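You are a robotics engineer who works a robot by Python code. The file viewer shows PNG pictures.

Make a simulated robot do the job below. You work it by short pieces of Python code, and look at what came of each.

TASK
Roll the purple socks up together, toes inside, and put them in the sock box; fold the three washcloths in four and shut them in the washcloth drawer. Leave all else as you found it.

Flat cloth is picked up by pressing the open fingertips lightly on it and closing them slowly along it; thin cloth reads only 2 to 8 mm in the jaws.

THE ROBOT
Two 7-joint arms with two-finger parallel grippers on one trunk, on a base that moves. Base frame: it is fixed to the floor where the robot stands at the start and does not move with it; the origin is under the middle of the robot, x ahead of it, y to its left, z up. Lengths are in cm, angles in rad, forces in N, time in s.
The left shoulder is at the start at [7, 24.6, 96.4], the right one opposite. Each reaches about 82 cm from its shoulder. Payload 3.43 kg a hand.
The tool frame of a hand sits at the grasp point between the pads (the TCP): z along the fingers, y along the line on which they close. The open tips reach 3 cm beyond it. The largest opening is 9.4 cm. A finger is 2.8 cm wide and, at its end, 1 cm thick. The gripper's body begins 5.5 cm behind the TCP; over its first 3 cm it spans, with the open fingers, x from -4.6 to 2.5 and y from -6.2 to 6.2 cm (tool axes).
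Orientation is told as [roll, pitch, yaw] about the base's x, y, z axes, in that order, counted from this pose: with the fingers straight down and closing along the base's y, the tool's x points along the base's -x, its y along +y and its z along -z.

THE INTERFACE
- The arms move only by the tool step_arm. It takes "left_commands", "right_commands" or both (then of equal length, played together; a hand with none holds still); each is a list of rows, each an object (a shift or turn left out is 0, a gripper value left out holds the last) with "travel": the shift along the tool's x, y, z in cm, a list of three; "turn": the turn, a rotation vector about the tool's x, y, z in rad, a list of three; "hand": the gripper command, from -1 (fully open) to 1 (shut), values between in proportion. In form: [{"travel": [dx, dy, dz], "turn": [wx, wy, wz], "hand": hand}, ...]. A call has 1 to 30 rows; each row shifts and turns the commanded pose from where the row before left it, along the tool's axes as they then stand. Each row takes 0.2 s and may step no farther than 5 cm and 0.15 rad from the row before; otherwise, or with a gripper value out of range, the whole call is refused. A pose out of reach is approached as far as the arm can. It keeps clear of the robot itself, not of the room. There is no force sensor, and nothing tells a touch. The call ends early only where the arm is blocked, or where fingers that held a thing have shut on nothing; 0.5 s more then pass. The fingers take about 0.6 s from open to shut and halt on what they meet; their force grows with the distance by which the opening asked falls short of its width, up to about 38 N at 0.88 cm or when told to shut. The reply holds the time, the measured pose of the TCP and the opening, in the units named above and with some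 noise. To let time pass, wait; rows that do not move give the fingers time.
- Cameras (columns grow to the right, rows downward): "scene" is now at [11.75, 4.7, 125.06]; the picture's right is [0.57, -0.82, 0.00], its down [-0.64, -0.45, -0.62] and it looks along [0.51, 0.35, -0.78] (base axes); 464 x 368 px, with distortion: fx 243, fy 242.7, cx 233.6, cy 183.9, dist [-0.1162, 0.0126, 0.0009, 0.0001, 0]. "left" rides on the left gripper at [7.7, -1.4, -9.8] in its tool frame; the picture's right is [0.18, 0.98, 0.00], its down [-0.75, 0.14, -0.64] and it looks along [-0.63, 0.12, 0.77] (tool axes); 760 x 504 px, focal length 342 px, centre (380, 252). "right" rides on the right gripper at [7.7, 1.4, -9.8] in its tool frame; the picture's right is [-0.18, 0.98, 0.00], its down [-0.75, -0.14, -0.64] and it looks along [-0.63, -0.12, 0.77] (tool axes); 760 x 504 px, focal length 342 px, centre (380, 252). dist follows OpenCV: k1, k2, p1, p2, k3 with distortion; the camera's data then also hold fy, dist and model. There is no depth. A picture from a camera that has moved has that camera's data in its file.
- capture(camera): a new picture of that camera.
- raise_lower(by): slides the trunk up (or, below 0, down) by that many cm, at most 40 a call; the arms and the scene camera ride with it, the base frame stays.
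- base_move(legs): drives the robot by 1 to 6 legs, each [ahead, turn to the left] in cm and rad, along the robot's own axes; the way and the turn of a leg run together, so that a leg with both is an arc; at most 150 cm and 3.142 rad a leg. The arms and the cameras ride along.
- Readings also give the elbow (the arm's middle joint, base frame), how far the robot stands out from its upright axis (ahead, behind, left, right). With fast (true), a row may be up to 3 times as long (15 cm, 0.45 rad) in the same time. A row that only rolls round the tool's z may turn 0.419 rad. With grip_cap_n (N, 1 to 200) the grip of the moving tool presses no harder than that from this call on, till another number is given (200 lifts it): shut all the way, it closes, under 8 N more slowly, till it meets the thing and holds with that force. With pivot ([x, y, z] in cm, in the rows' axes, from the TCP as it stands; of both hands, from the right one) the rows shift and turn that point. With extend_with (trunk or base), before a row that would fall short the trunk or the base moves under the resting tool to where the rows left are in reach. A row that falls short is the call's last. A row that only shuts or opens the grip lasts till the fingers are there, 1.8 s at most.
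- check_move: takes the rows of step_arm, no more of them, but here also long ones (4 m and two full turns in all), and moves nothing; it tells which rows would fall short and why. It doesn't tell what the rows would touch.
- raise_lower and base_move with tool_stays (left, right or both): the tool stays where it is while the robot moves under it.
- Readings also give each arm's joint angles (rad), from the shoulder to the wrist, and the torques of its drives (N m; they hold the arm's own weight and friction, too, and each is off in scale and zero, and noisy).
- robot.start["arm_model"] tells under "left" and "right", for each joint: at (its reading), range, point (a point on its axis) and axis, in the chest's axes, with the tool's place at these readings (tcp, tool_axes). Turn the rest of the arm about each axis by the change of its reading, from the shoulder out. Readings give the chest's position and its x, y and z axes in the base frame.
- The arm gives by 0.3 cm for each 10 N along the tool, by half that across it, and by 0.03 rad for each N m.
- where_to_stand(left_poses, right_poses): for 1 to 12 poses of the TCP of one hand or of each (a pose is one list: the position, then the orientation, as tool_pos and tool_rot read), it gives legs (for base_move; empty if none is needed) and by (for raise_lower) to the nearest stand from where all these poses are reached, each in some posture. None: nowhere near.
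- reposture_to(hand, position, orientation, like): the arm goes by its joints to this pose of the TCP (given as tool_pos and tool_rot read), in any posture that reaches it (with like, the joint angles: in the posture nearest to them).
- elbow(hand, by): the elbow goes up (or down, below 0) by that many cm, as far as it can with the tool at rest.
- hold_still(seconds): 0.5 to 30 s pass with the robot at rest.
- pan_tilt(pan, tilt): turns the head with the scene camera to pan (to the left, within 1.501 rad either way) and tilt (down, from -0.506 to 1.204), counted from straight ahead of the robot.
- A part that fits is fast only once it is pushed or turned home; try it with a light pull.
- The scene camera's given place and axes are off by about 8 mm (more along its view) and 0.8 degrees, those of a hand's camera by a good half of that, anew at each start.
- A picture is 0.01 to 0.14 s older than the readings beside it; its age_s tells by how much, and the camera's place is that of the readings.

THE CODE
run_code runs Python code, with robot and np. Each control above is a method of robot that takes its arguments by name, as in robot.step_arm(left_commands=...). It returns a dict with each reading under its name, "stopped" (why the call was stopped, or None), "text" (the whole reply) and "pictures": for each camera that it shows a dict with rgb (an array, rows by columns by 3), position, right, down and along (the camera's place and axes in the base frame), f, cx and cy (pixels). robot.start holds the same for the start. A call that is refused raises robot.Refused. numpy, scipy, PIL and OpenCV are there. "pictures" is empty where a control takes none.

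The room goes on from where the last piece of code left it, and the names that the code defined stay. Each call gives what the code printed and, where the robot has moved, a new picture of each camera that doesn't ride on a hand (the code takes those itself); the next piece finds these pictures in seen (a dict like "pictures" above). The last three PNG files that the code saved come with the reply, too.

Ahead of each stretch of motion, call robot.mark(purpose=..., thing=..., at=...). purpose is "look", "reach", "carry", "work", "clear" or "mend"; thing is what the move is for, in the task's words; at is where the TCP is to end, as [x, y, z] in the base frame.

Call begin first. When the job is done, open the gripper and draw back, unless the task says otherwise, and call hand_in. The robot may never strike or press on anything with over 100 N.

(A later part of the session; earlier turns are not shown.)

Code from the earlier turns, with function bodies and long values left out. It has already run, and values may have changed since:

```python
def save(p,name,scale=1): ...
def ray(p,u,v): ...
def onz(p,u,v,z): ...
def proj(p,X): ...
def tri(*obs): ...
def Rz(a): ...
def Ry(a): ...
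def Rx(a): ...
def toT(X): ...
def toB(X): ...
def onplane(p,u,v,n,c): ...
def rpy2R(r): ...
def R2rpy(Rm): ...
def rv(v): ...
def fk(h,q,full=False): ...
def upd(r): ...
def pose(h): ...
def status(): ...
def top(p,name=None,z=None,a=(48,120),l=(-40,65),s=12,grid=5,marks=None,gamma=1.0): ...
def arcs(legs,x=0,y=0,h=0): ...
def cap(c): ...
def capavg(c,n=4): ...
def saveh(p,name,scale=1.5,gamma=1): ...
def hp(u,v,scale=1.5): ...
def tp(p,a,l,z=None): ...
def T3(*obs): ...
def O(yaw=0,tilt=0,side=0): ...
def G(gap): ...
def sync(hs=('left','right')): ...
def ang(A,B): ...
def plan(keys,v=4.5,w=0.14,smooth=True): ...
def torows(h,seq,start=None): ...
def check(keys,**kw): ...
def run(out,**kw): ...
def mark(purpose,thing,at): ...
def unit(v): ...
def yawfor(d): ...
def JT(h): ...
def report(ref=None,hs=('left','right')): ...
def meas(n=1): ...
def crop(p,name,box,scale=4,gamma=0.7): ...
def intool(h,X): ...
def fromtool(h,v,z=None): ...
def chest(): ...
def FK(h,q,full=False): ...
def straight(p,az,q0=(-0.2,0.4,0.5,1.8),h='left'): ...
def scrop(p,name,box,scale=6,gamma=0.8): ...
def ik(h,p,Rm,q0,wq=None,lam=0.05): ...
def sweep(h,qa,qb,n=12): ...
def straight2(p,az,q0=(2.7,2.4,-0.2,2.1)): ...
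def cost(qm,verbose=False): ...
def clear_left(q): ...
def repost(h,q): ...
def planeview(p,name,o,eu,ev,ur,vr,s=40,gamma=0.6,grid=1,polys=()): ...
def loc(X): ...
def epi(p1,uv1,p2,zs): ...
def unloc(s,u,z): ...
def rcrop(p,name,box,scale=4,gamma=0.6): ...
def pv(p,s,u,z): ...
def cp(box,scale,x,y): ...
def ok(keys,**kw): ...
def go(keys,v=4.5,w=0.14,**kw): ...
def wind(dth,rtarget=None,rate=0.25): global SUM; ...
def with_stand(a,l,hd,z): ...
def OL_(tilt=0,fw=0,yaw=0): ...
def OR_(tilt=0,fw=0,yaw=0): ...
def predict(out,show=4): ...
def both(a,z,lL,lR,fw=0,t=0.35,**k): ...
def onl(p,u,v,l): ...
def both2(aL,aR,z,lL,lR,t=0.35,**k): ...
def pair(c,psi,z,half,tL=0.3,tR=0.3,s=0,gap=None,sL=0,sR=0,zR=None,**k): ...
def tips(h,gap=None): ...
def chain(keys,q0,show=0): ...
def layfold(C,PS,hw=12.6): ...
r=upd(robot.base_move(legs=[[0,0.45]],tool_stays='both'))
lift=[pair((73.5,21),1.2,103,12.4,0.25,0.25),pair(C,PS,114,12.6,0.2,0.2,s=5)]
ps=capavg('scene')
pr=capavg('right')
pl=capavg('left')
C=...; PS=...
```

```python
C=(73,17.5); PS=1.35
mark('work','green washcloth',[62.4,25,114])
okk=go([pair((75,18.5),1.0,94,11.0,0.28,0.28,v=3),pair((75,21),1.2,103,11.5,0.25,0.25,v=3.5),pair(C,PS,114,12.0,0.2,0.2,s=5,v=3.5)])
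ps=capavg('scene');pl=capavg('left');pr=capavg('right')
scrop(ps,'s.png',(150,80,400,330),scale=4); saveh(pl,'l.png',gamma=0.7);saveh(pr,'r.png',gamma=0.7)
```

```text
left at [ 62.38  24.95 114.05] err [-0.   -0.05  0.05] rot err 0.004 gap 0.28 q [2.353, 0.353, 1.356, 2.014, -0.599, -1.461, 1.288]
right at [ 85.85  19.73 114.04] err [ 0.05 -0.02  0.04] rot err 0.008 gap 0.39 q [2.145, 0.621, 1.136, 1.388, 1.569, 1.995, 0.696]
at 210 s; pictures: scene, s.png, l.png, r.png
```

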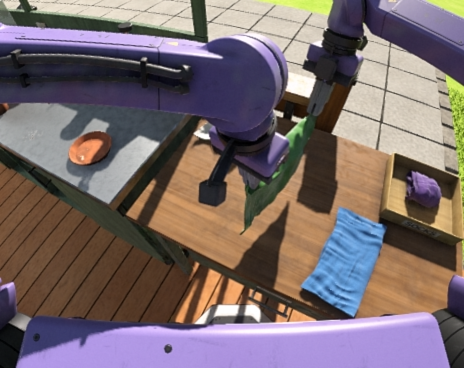

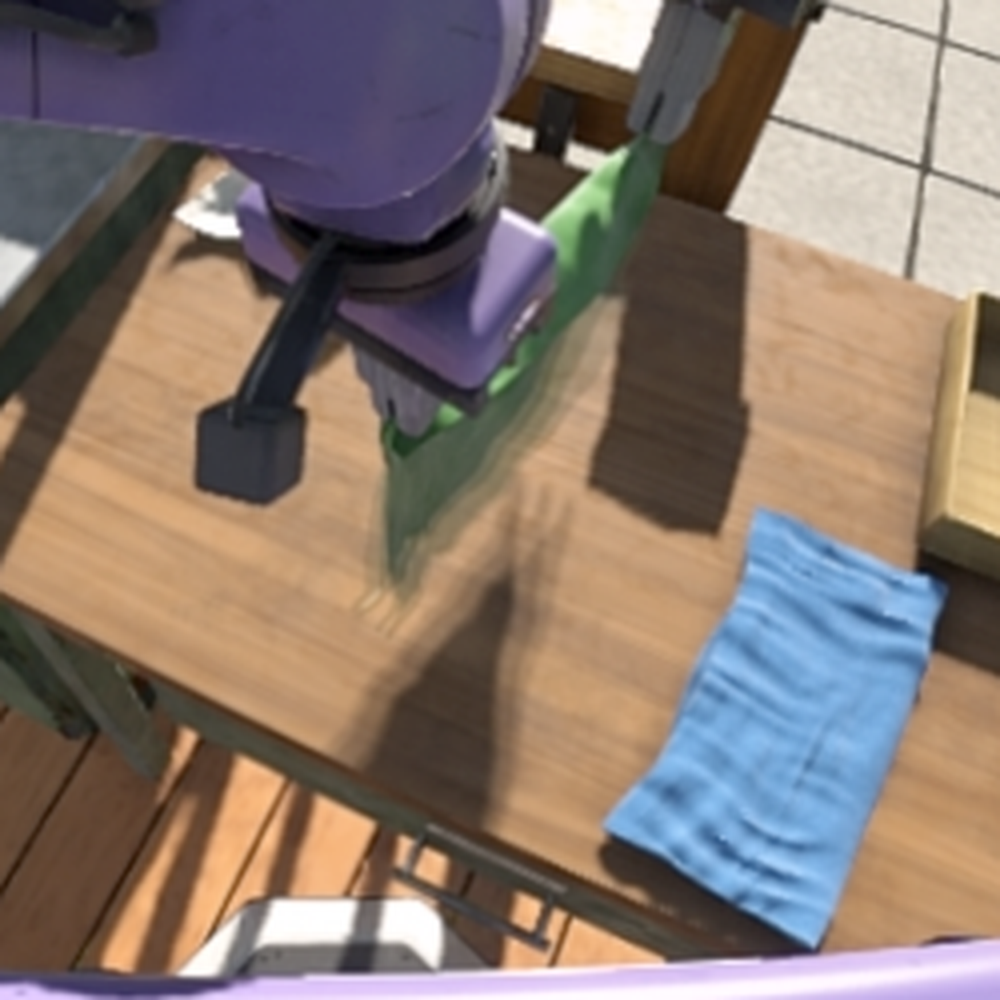

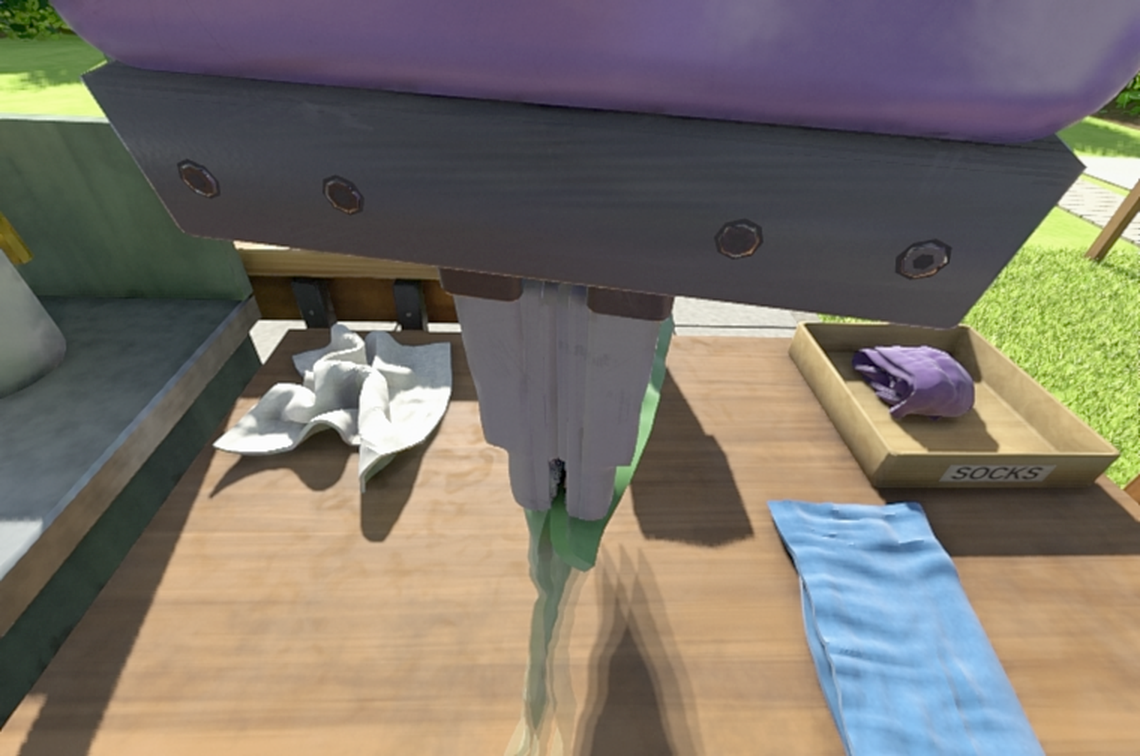

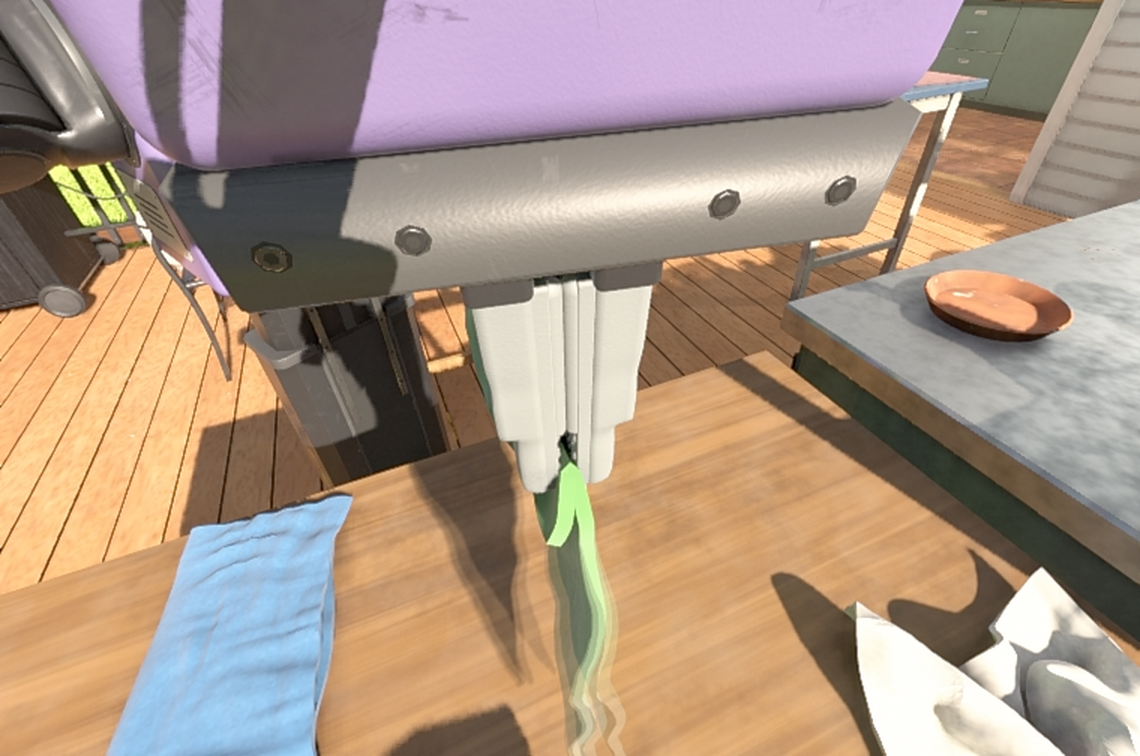

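```python
ps=cap('scene');pl=cap('left');pr=cap('right')
scrop(ps,'s.png',(200,90,360,260),scale=6); saveh(pl,'l.png',gamma=0.7);saveh(pr,'r.png',gamma=0.7)
```

```text
at 213 s; pictures: s.png, l.png, r.png
```

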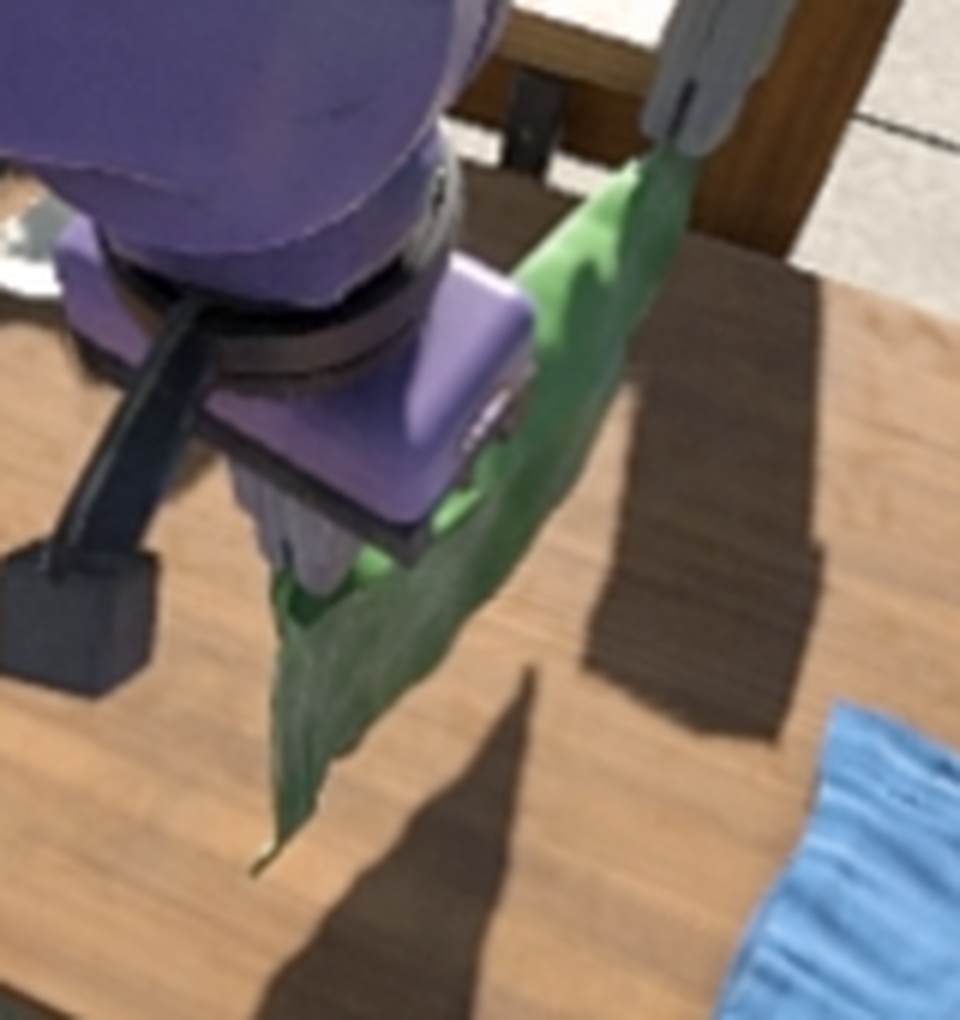

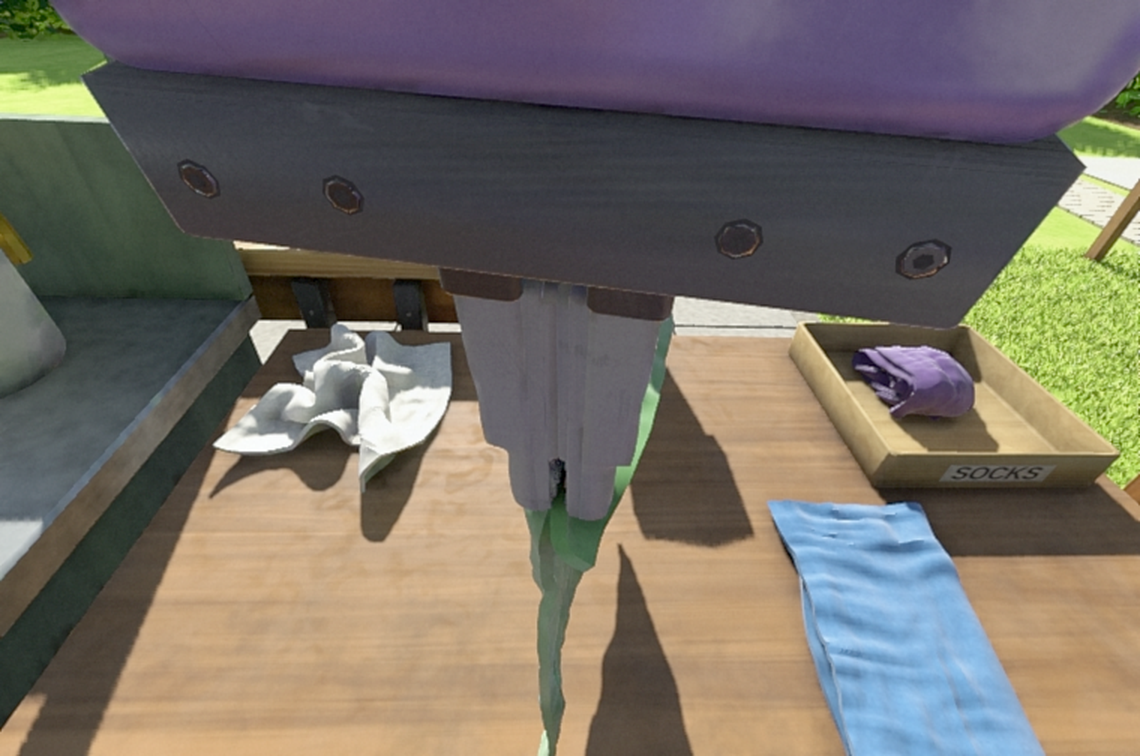

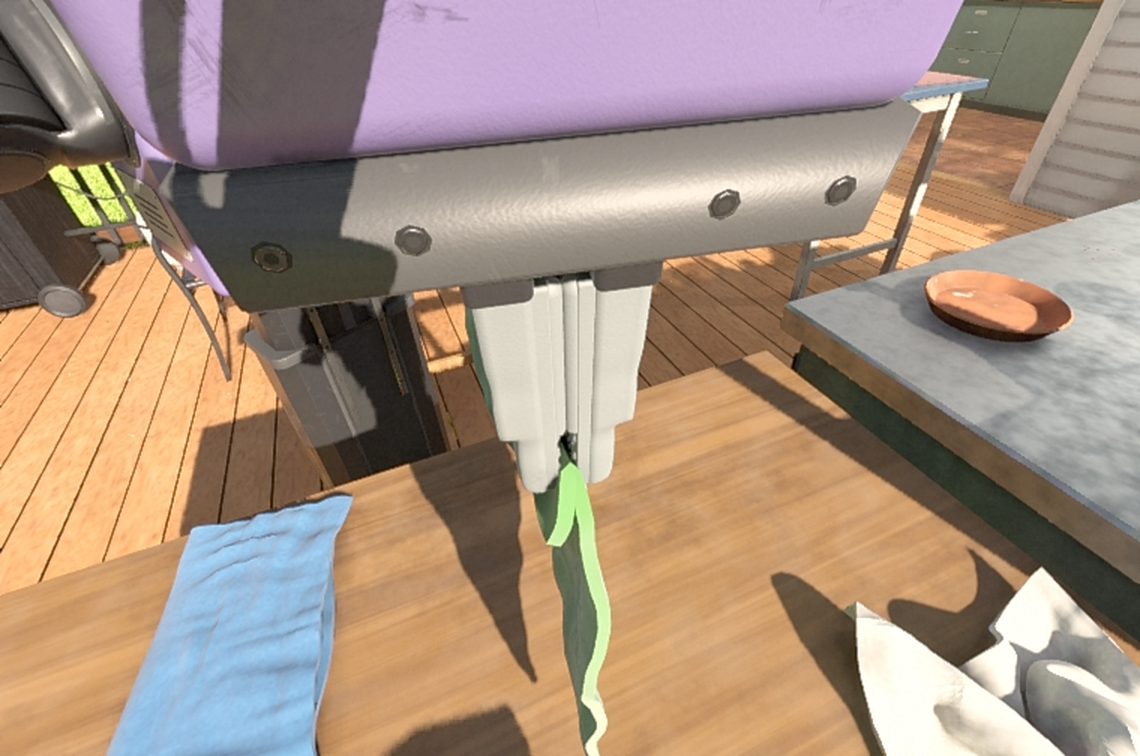

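```python
mark('work','green washcloth',[58.5,9,96])
go([pair(C,PS,z,12.3,0.2,0.2,s=s,v=3) for s,z in ((5.5,111.5),(4.5,108.7),(2,106),(-4,102),(-11.5,96))])
ps=capavg('scene');pl=capavg('left');pr=capavg('right')
top(ps,'s.png',a=(50,115),l=(-40,65),s=11); saveh(pl,'l.png',gamma=0.7);saveh(pr,'r.png',gamma=0.7)
```

```text
left at [58.48  9.1  96.06] err [0.   0.12 0.06] rot err 0.004 gap 0.28 q [2.194, -0.3, 1.246, 1.911, -1.04, -1.054, 1.702]
right at [82.4   3.63 96.02] err [-0.08  0.04  0.02] rot err 0.002 gap 0.39 q [2.037, 1.216, 0.935, 1.923, 1.349, 1.665, 0.777]
at 216 s; pictures: scene, s.png, l.png, r.png
```

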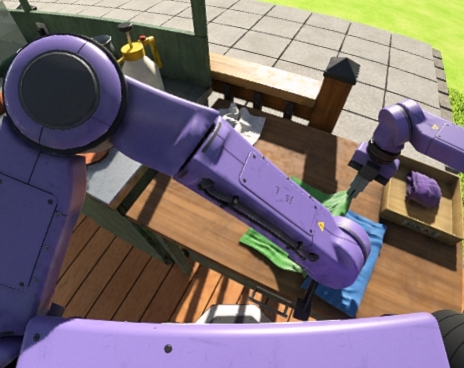

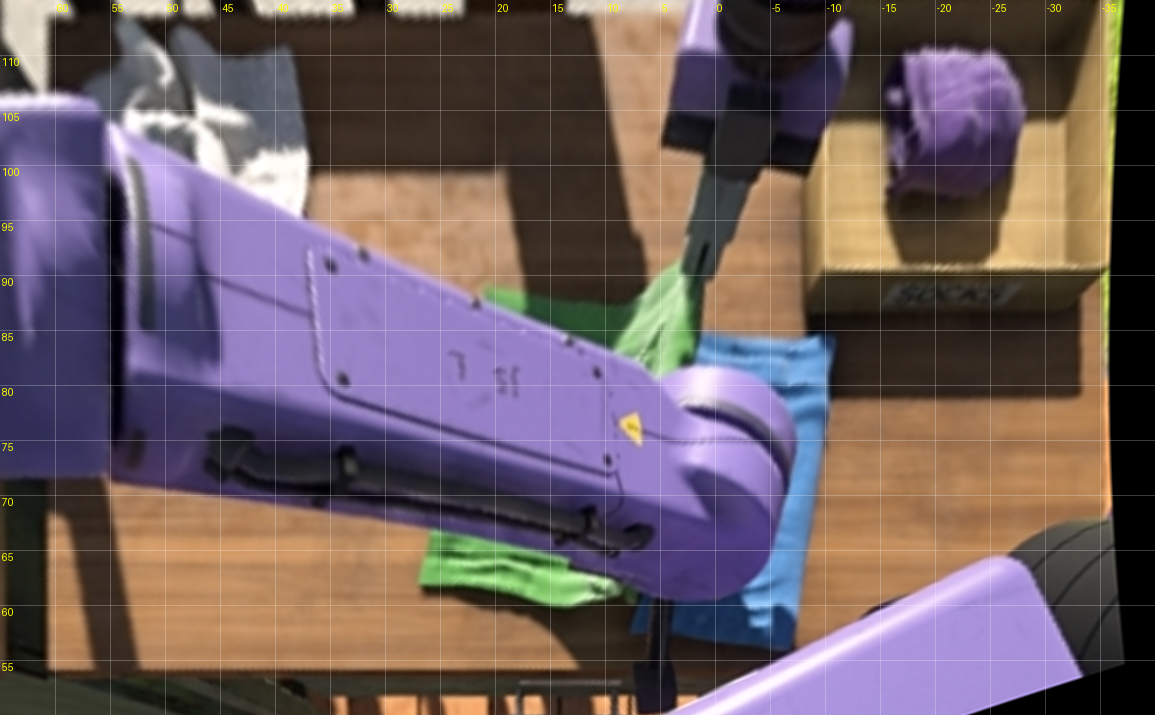

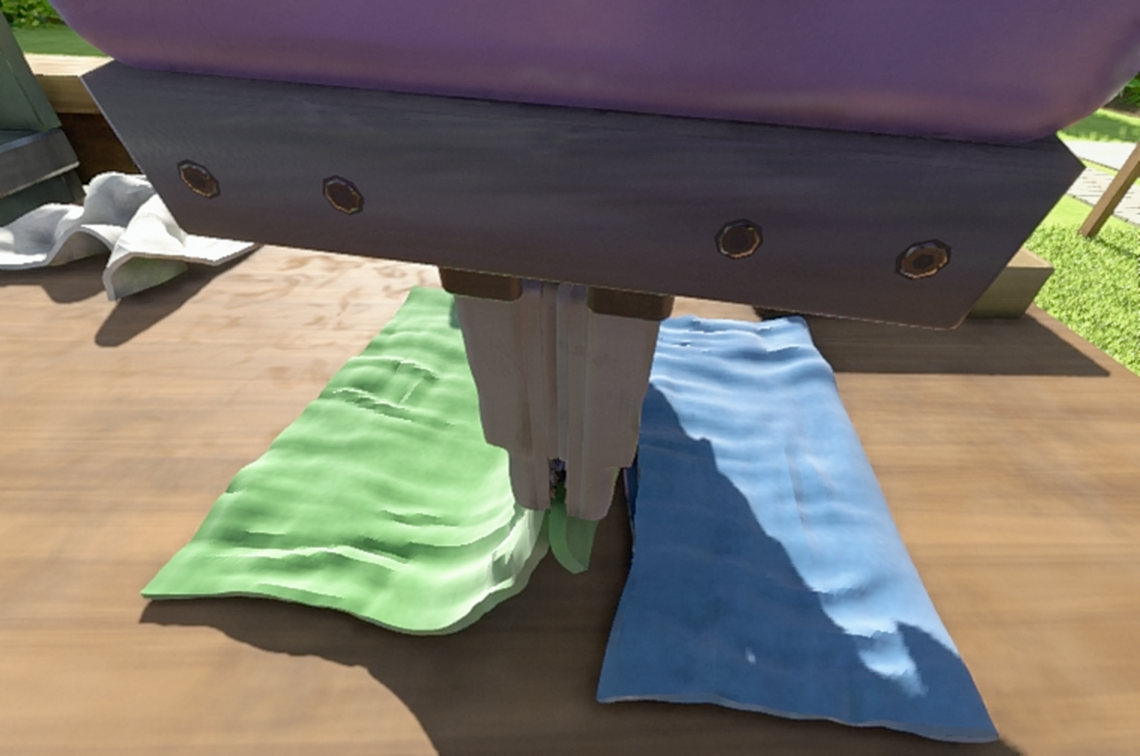

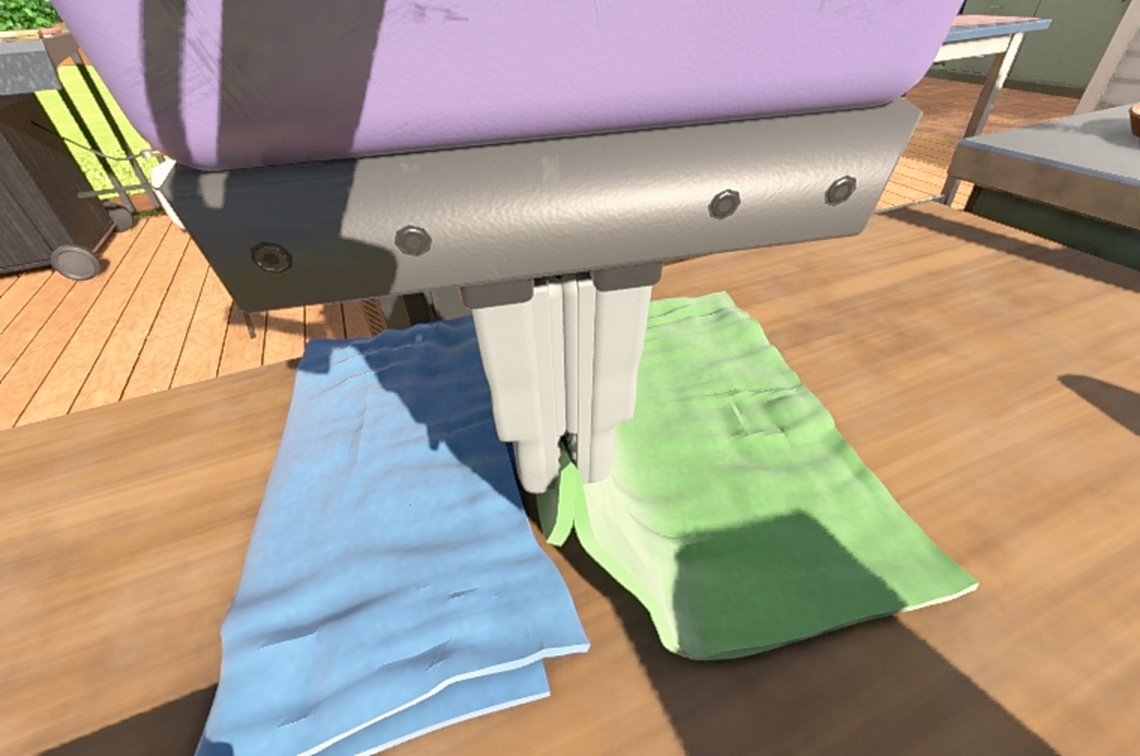

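```python
def uv(X,C,PS):
    d=np.array(X[:2])-np.array(C); return np.round([d@[np.cos(PS),np.sin(PS)],d@[-np.sin(PS),np.cos(PS)]],2)
cl=toT(onz(pl,*hp(142,594),82.35)); cr=toT(onz(pr,*hp(977,586),82.35))
tl=T3((pl,*hp(142,594)),(pr,*hp(725,292))); tr=T3((pr,*hp(977,586)),(pl,*hp(412,288)))
print(cl,tl,uv(cl,C,PS),uv(tl[0],C,PS)); print(cr,tr,uv(cr,C,PS),uv(tr[0],C,PS))
for u_,v_ in ((240,475),(330,375)): print(uv(toT(onz(pl,*hp(u_,v_),82.35)),C,PS))
print('side L',[uv(toT(onz(pl,*hp(*x),82.35)),C,PS) for x in ((300,600),(400,630))],'side R',[uv(toT(onz(pr,*hp(*x),82.35)),C,PS) for x in ((830,628),(720,655))])
```

```text
[61.15 26.88 82.35] (array([61.03, 26.57, 82.32]), [0.27, 0.27]) [ 6.56 13.61] [ 6.23 13.67]
[87.15 20.31 82.35] (array([87.24, 20.22, 82.78]), [0.23, 0.23]) [  5.84 -13.19] [  5.77 -13.3 ]
[6.89 6.89]
[ 6.83 -1.94]
side L [array([-0.16, 12.53]), array([-4.92, 12.89])] side R [array([ -1.34, -13.6 ]), array([ -6.18, -13.72])]
at 216 s; pictures: none, as the robot has not moved
```

```python
mark('work','green washcloth',[61.3,22.9,86.8])
go([pair(C,PS,z,(12.5,12.4),t,t,s=s,sR=d,v=3) for s,z,t,d in ((-7,95.5,0.2,-0.2),(-3.2,93,0.25,-0.4),(0.3,90,0.3,-0.7),(2.6,86.8,0.3,-0.8))])
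ps=capavg('scene');pl=capavg('left');pr=capavg('right')
top(ps,'s.png',a=(50,115),l=(-40,65),s=11); saveh(pl,'l.png',gamma=0.7);saveh(pr,'r.png',gamma=0.7)
```

```text
left at [61.37 22.85 86.9 ] err [0.   0.08 0.1 ] rot err 0.005 gap 0.28 q [2.066, -0.065, 0.855, 2.101, -1.672, -0.773, 1.791]
right at [85.47 16.53 86.87] err [-0.03 -0.01  0.07] rot err 0.005 gap 0.39 q [1.656, 0.703, 1.065, 1.431, 1.606, 1.442, 0.815]
at 218 s; pictures: scene, s.png, l.png, r.png
```

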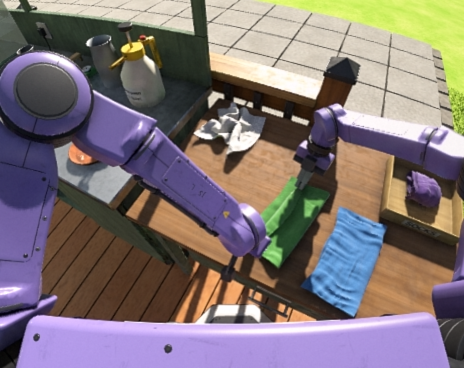

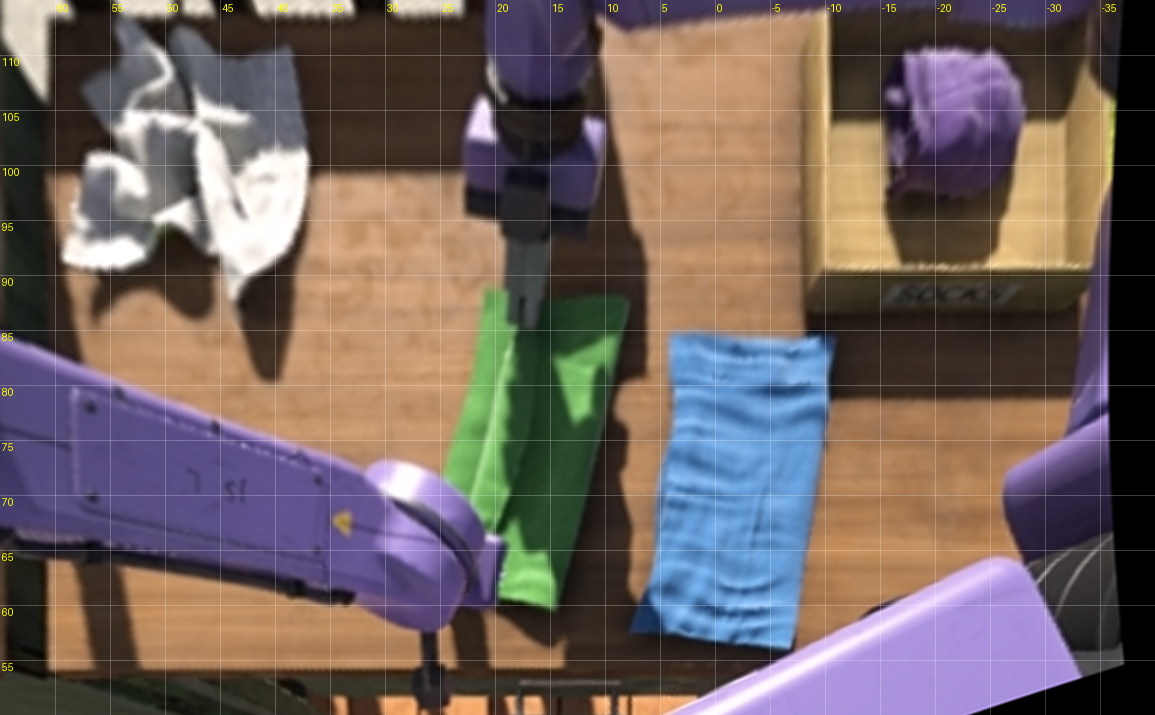

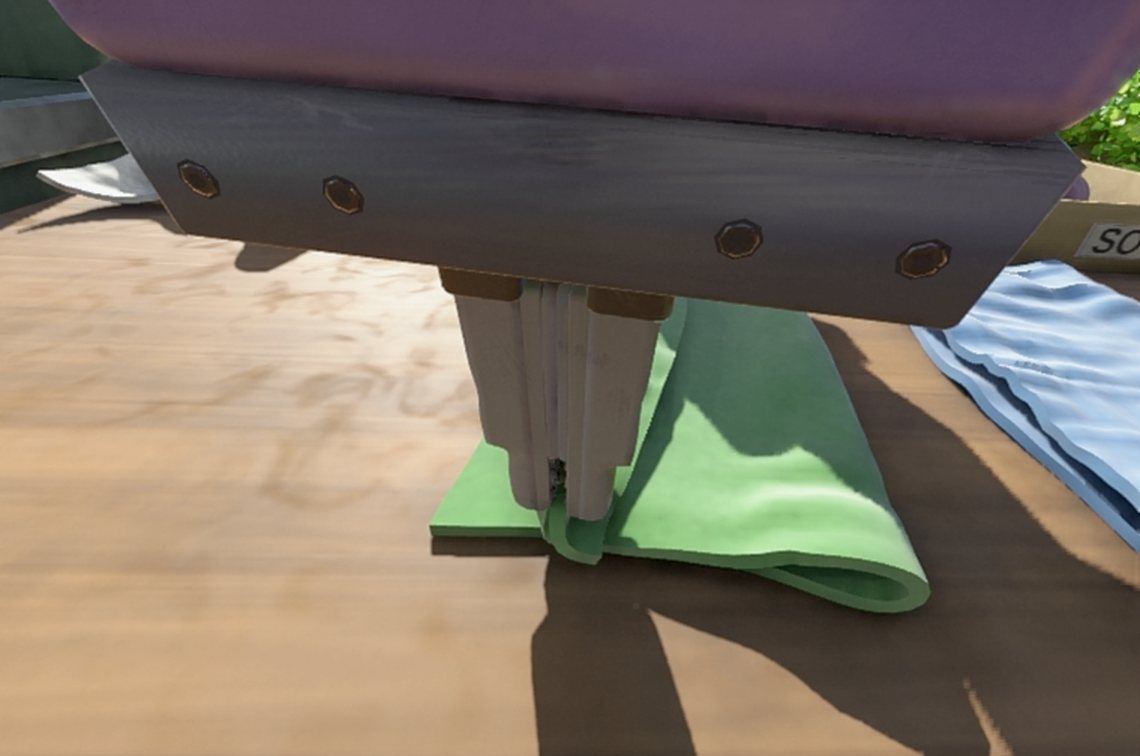

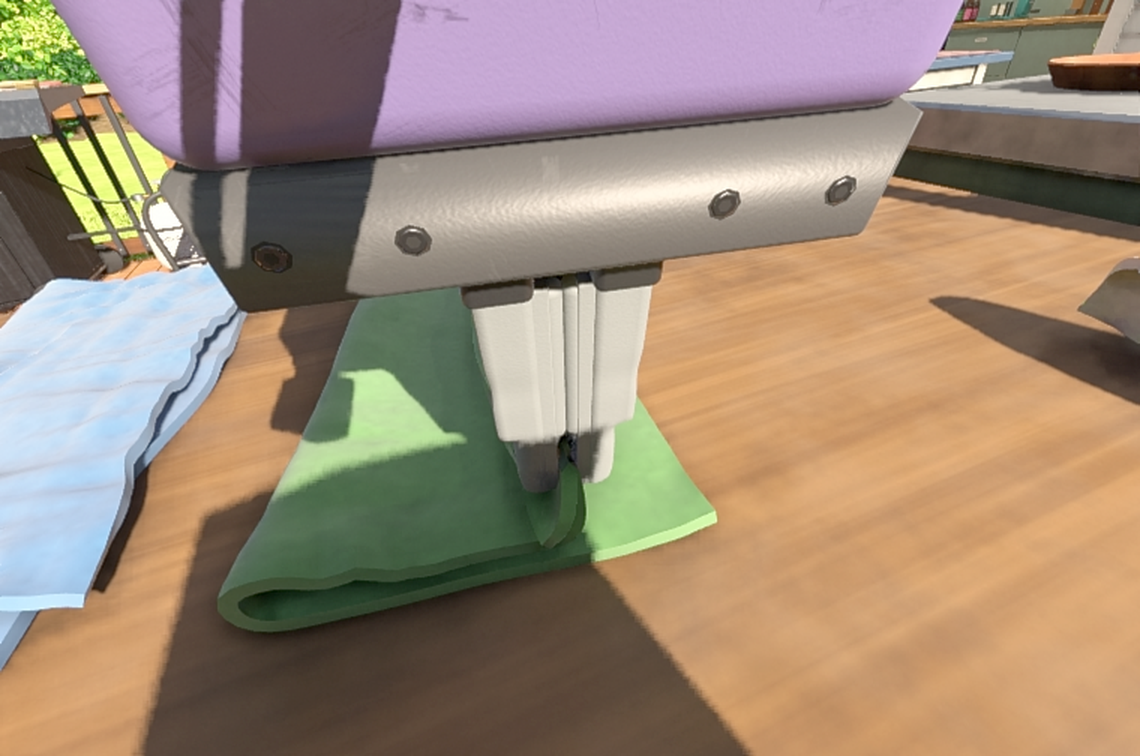

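```python
mark('clear','green washcloth',[62.6,28.5,91])
go([pair(C,PS,86.8,(12.5,12.4),s=4.0,sR=-0.8,gap=3.2,n=3),pair(C,PS,86.55,(12.3,12.2),s=5.5,sR=-0.8,gap=3.2,n=2),pair(C,PS,86.6,(12.3,12.2),s=8,sR=-0.8,gap=3.2,n=3),pair(C,PS,91,(12.5,12.4),s=8.5,sR=-0.8,gap=3.2,n=2)])
ps=capavg('scene');pl=capavg('left');pr=capavg('right')
top(ps,'s.png',a=(50,115),l=(-40,65),s=11); saveh(pl,'l.png',gamma=0.7);saveh(pr,'r.png',gamma=0.7)
```

```text
left at [62.68 28.64 91.04] err [0.01 0.11 0.04] rot err 0.003 gap 3.22 q [2.197, 0.136, 0.805, 2.182, -1.552, -0.703, 1.525]
right at [86.84 22.26 90.96] err [ 0.05 -0.03 -0.04] rot err 0.004 gap 3.22 q [1.686, 0.534, 1.107, 1.257, 1.646, 1.552, 0.785]
at 221 s; pictures: scene, s.png, l.png, r.png
```

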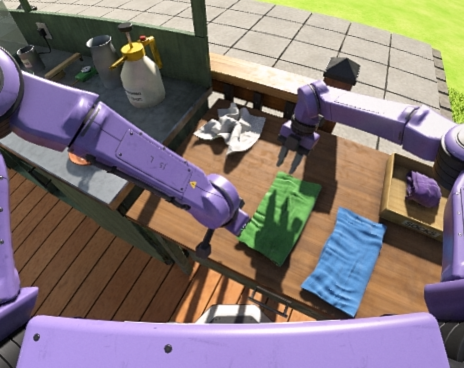

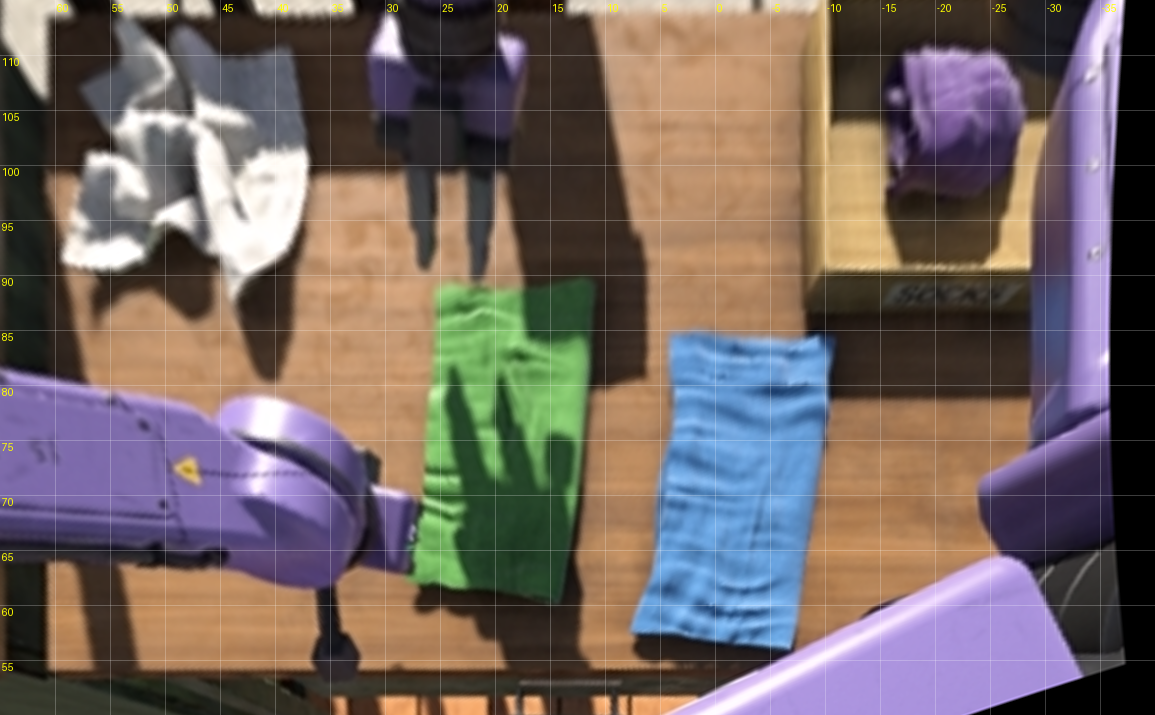

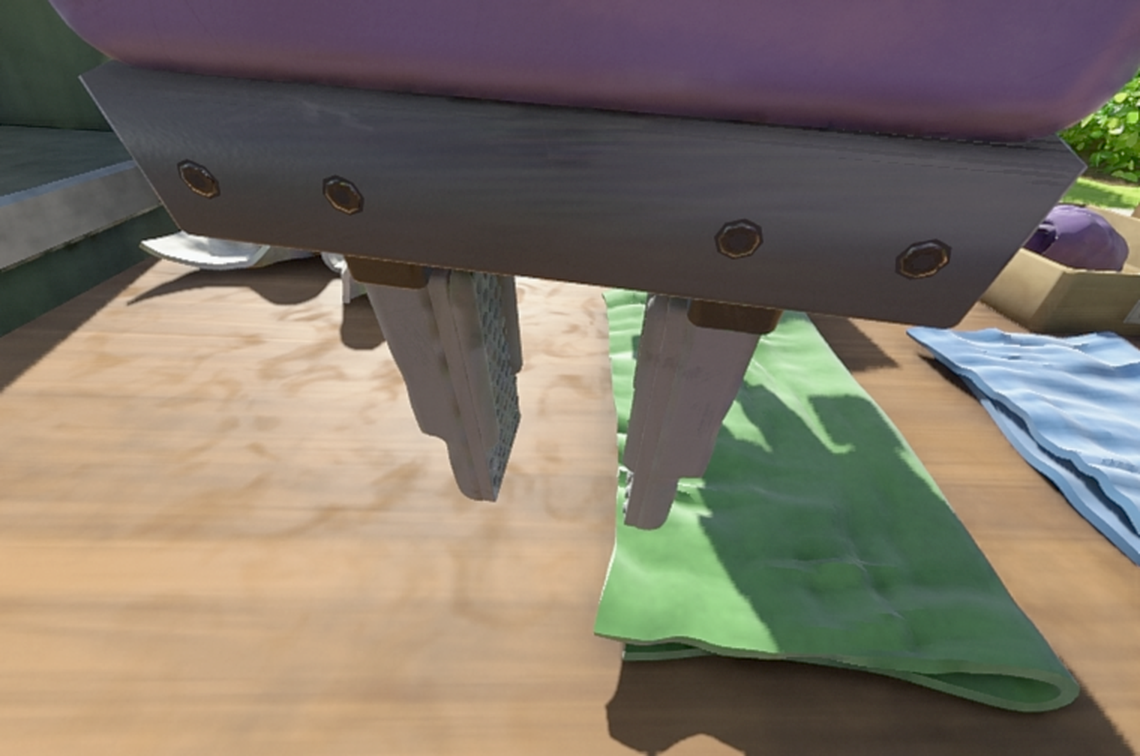

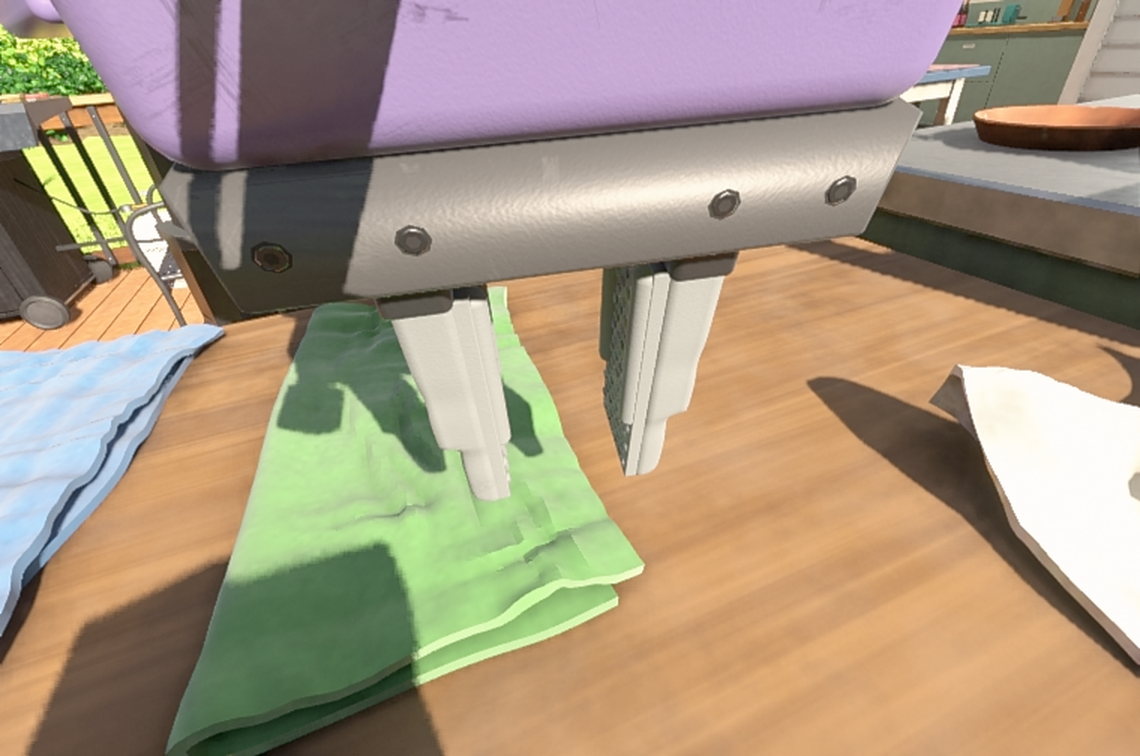

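```python
ps=capavg('scene',10)
scrop(ps,'s.png',(185,90,275,165),scale=12,gamma=1.6)
crop(pr,'r.png',(900,330,1140,700),scale=4,gamma=1.5)
crop(pl,'l.png',(120,210,400,360),scale=6,gamma=1.3)
```

```text
at 221 s; pictures: s.png, r.png, l.png
```

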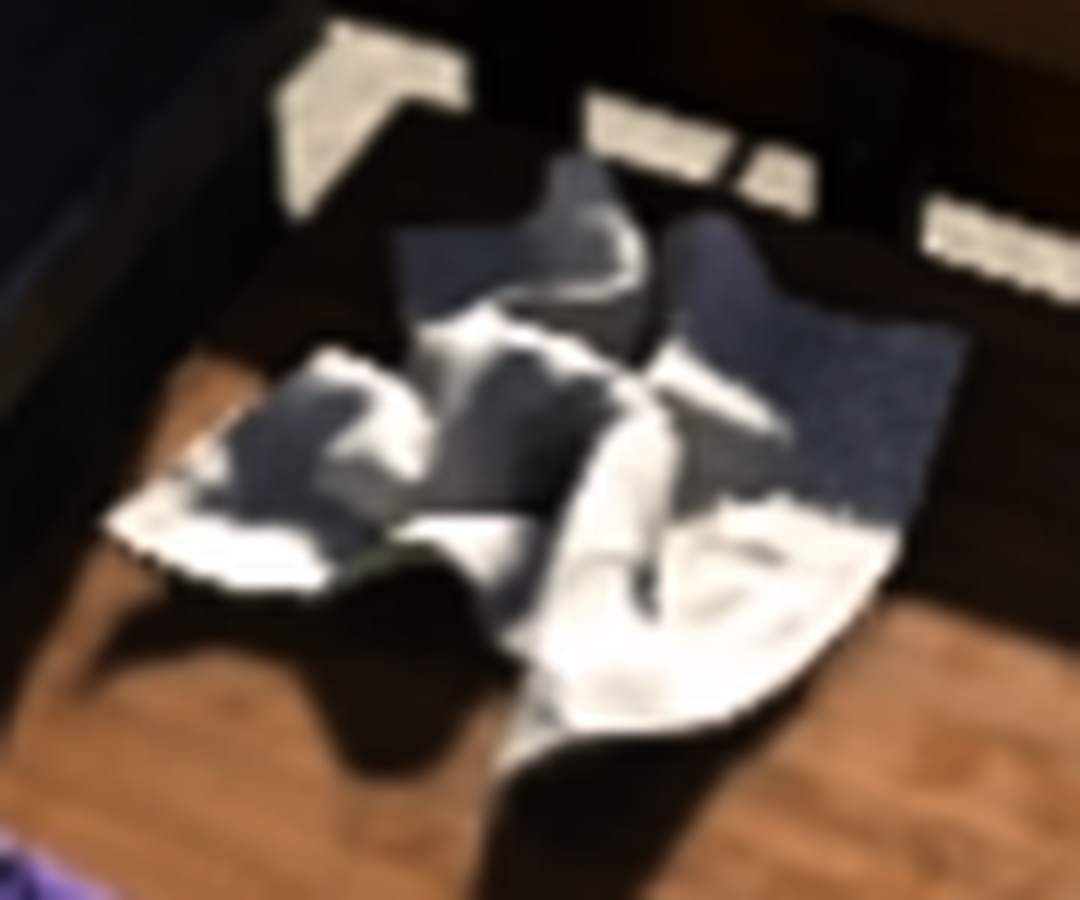

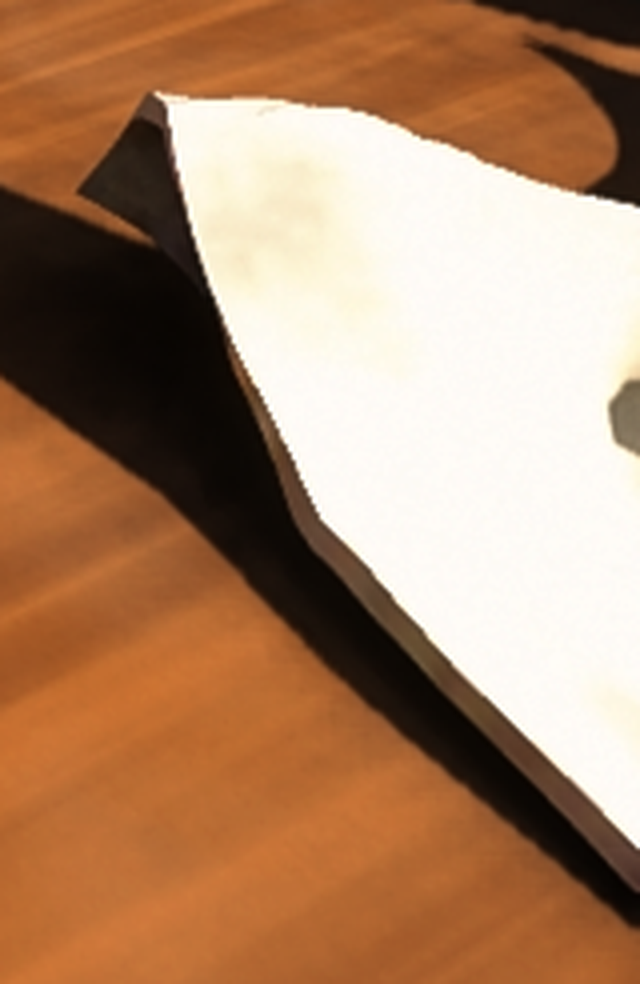

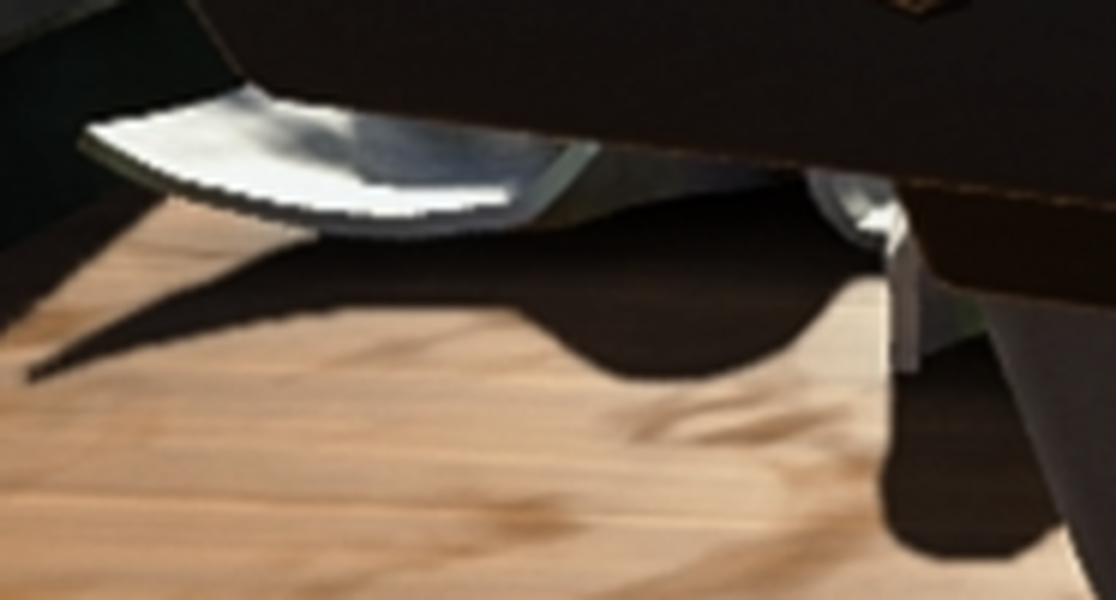

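```python
print('NL',T3((pl,*hp(141,245)),(ps,185+105/12-.5,90+520/12-.5)))
print('NR tip',T3((pl,*hp(346,302)),(pr,*hp(929,402))))
keys=[{'left':([72,43,94],OL_(0.2,0.4,0.7),3.5),'right':([85,25,96],OR_(0.3,0,1.0),4)},
      {'left':([82,55,89],OL_(0.0,0.85,0.0),3.5),'right':([83,26,96],OR_(0.3,0,0.8),4)}]
out=plan(keys+[{'left':([88.5,55.5,85.8],None,None)}]); print(ok(out)); predict(out,3)
```

```text
NL (array([89.47, 57.7 , 84.46]), [0.06, 0.06])
NR tip (array([84.34, 41.9 , 82.75]), [0.26, 0.26])
True
left 0 [64.22 30.94 91.5 ] [ 2.21  0.17  0.78  2.15 -1.52 -0.72  1.34] 0.0 elb [ 45.86  51.16 133.77]
left 3 [68.89 38.18 93.  ] [ 2.22  0.28  0.71  2.05 -1.51 -0.75  0.8 ] 0.0 elb [ 44.    53.86 133.62]
left 6 [73.67 45.   93.17] [ 2.17  0.37  0.64  1.93 -1.71 -0.68  0.4 ] 0.0 elb [ 43.01  56.39 131.86]
left 9 [78.67 51.   90.67] [ 1.99  0.48  0.64  1.74 -2.22 -0.49  0.23] 0.0 elb [ 42.61  59.53 126.81]
left 12 [85.25 55.25 87.4 ] [ 1.75  0.43  0.71  1.36 -2.54 -0.22  0.08] 0.0 elb [ 44.96  59.02 120.83]
left 13 [88.5 55.5 85.8] [ 1.69  0.28  0.63  1.13 -2.49 -0.1   0.08] 0.0 elb [ 47.9   55.96 119.17]
right 0 [86.49 22.75 91.83] [1.7  0.54 1.12 1.28 1.65 1.55 0.86] 0.0 elb [ 75.65  -6.3  120.32]
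right 3 [85.6  24.1  94.33] [1.74 0.56 1.15 1.35 1.66 1.52 1.1 ] 0.0 elb [ 75.55  -7.   121.37]
right 6 [84.67 25.17 96.  ] [1.76 0.58 1.17 1.41 1.66 1.48 1.31] 0.0 elb [ 75.45  -7.56 122.07]
right 9 [83.67 25.67 96.  ] [1.77 0.6  1.18 1.47 1.65 1.43 1.47] 0.0 elb [ 75.42  -8.08 122.09]
right 12 [83. 26. 96.] [1.77 0.61 1.19 1.51 1.64 1.4  1.58] 0.0 elb [ 75.4   -8.38 122.12]
right 13 [83. 26. 96.] [1.77 0.61 1.19 1.51 1.64 1.4  1.58] 0.0 elb [ 75.4   -8.38 122.12]
at 221 s; pictures: scene
```

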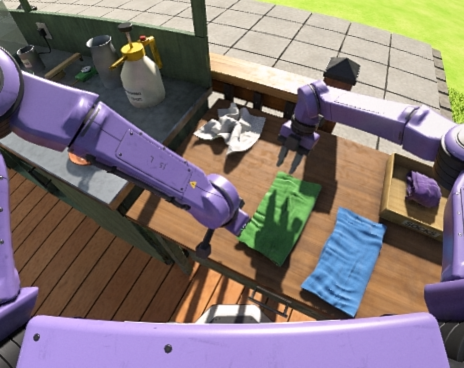

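```python
mark('reach','white washcloth',[82,55,89])
go(keys)
ps=capavg('scene');pl=capavg('left');pr=capavg('right')
saveh(pl,'l.png',gamma=1.1);saveh(pr,'r.png',gamma=1.1); status()
```

```text
left at [82.   55.13 89.08] err [-0.    0.13  0.08] rot err 0.001 gap 3.52 q [1.826, 0.546, 0.709, 1.545, -2.574, -0.291, 0.106]
right at [83.1  26.   95.98] err [ 0.1  -0.   -0.02] rot err 0.002 gap 4.0 q [1.77, 0.611, 1.185, 1.504, 1.642, 1.4, 1.573]
left [82.   55.13 89.08] [ 0.85  0.   -1.57] gap 3.52 q [1.826, 0.546, 0.709, 1.545, -2.574, -0.291, 0.106] elb [ 42.04  61.08 122.5 ]
right [83.1  26.   95.98] [-0.   -0.3   2.37] gap 4.0 q [1.77, 0.611, 1.185, 1.504, 1.642, 1.4, 1.573] elb [ 75.31  -8.36 122.1 ]
t 224.3 base [29.58 12.82] 0.455 chest [ 29.5   12.7  118.19] out [70.0, 27.0, 46.0, 47.0] stopped None
at 224 s; pictures: scene, l.png, r.png
```

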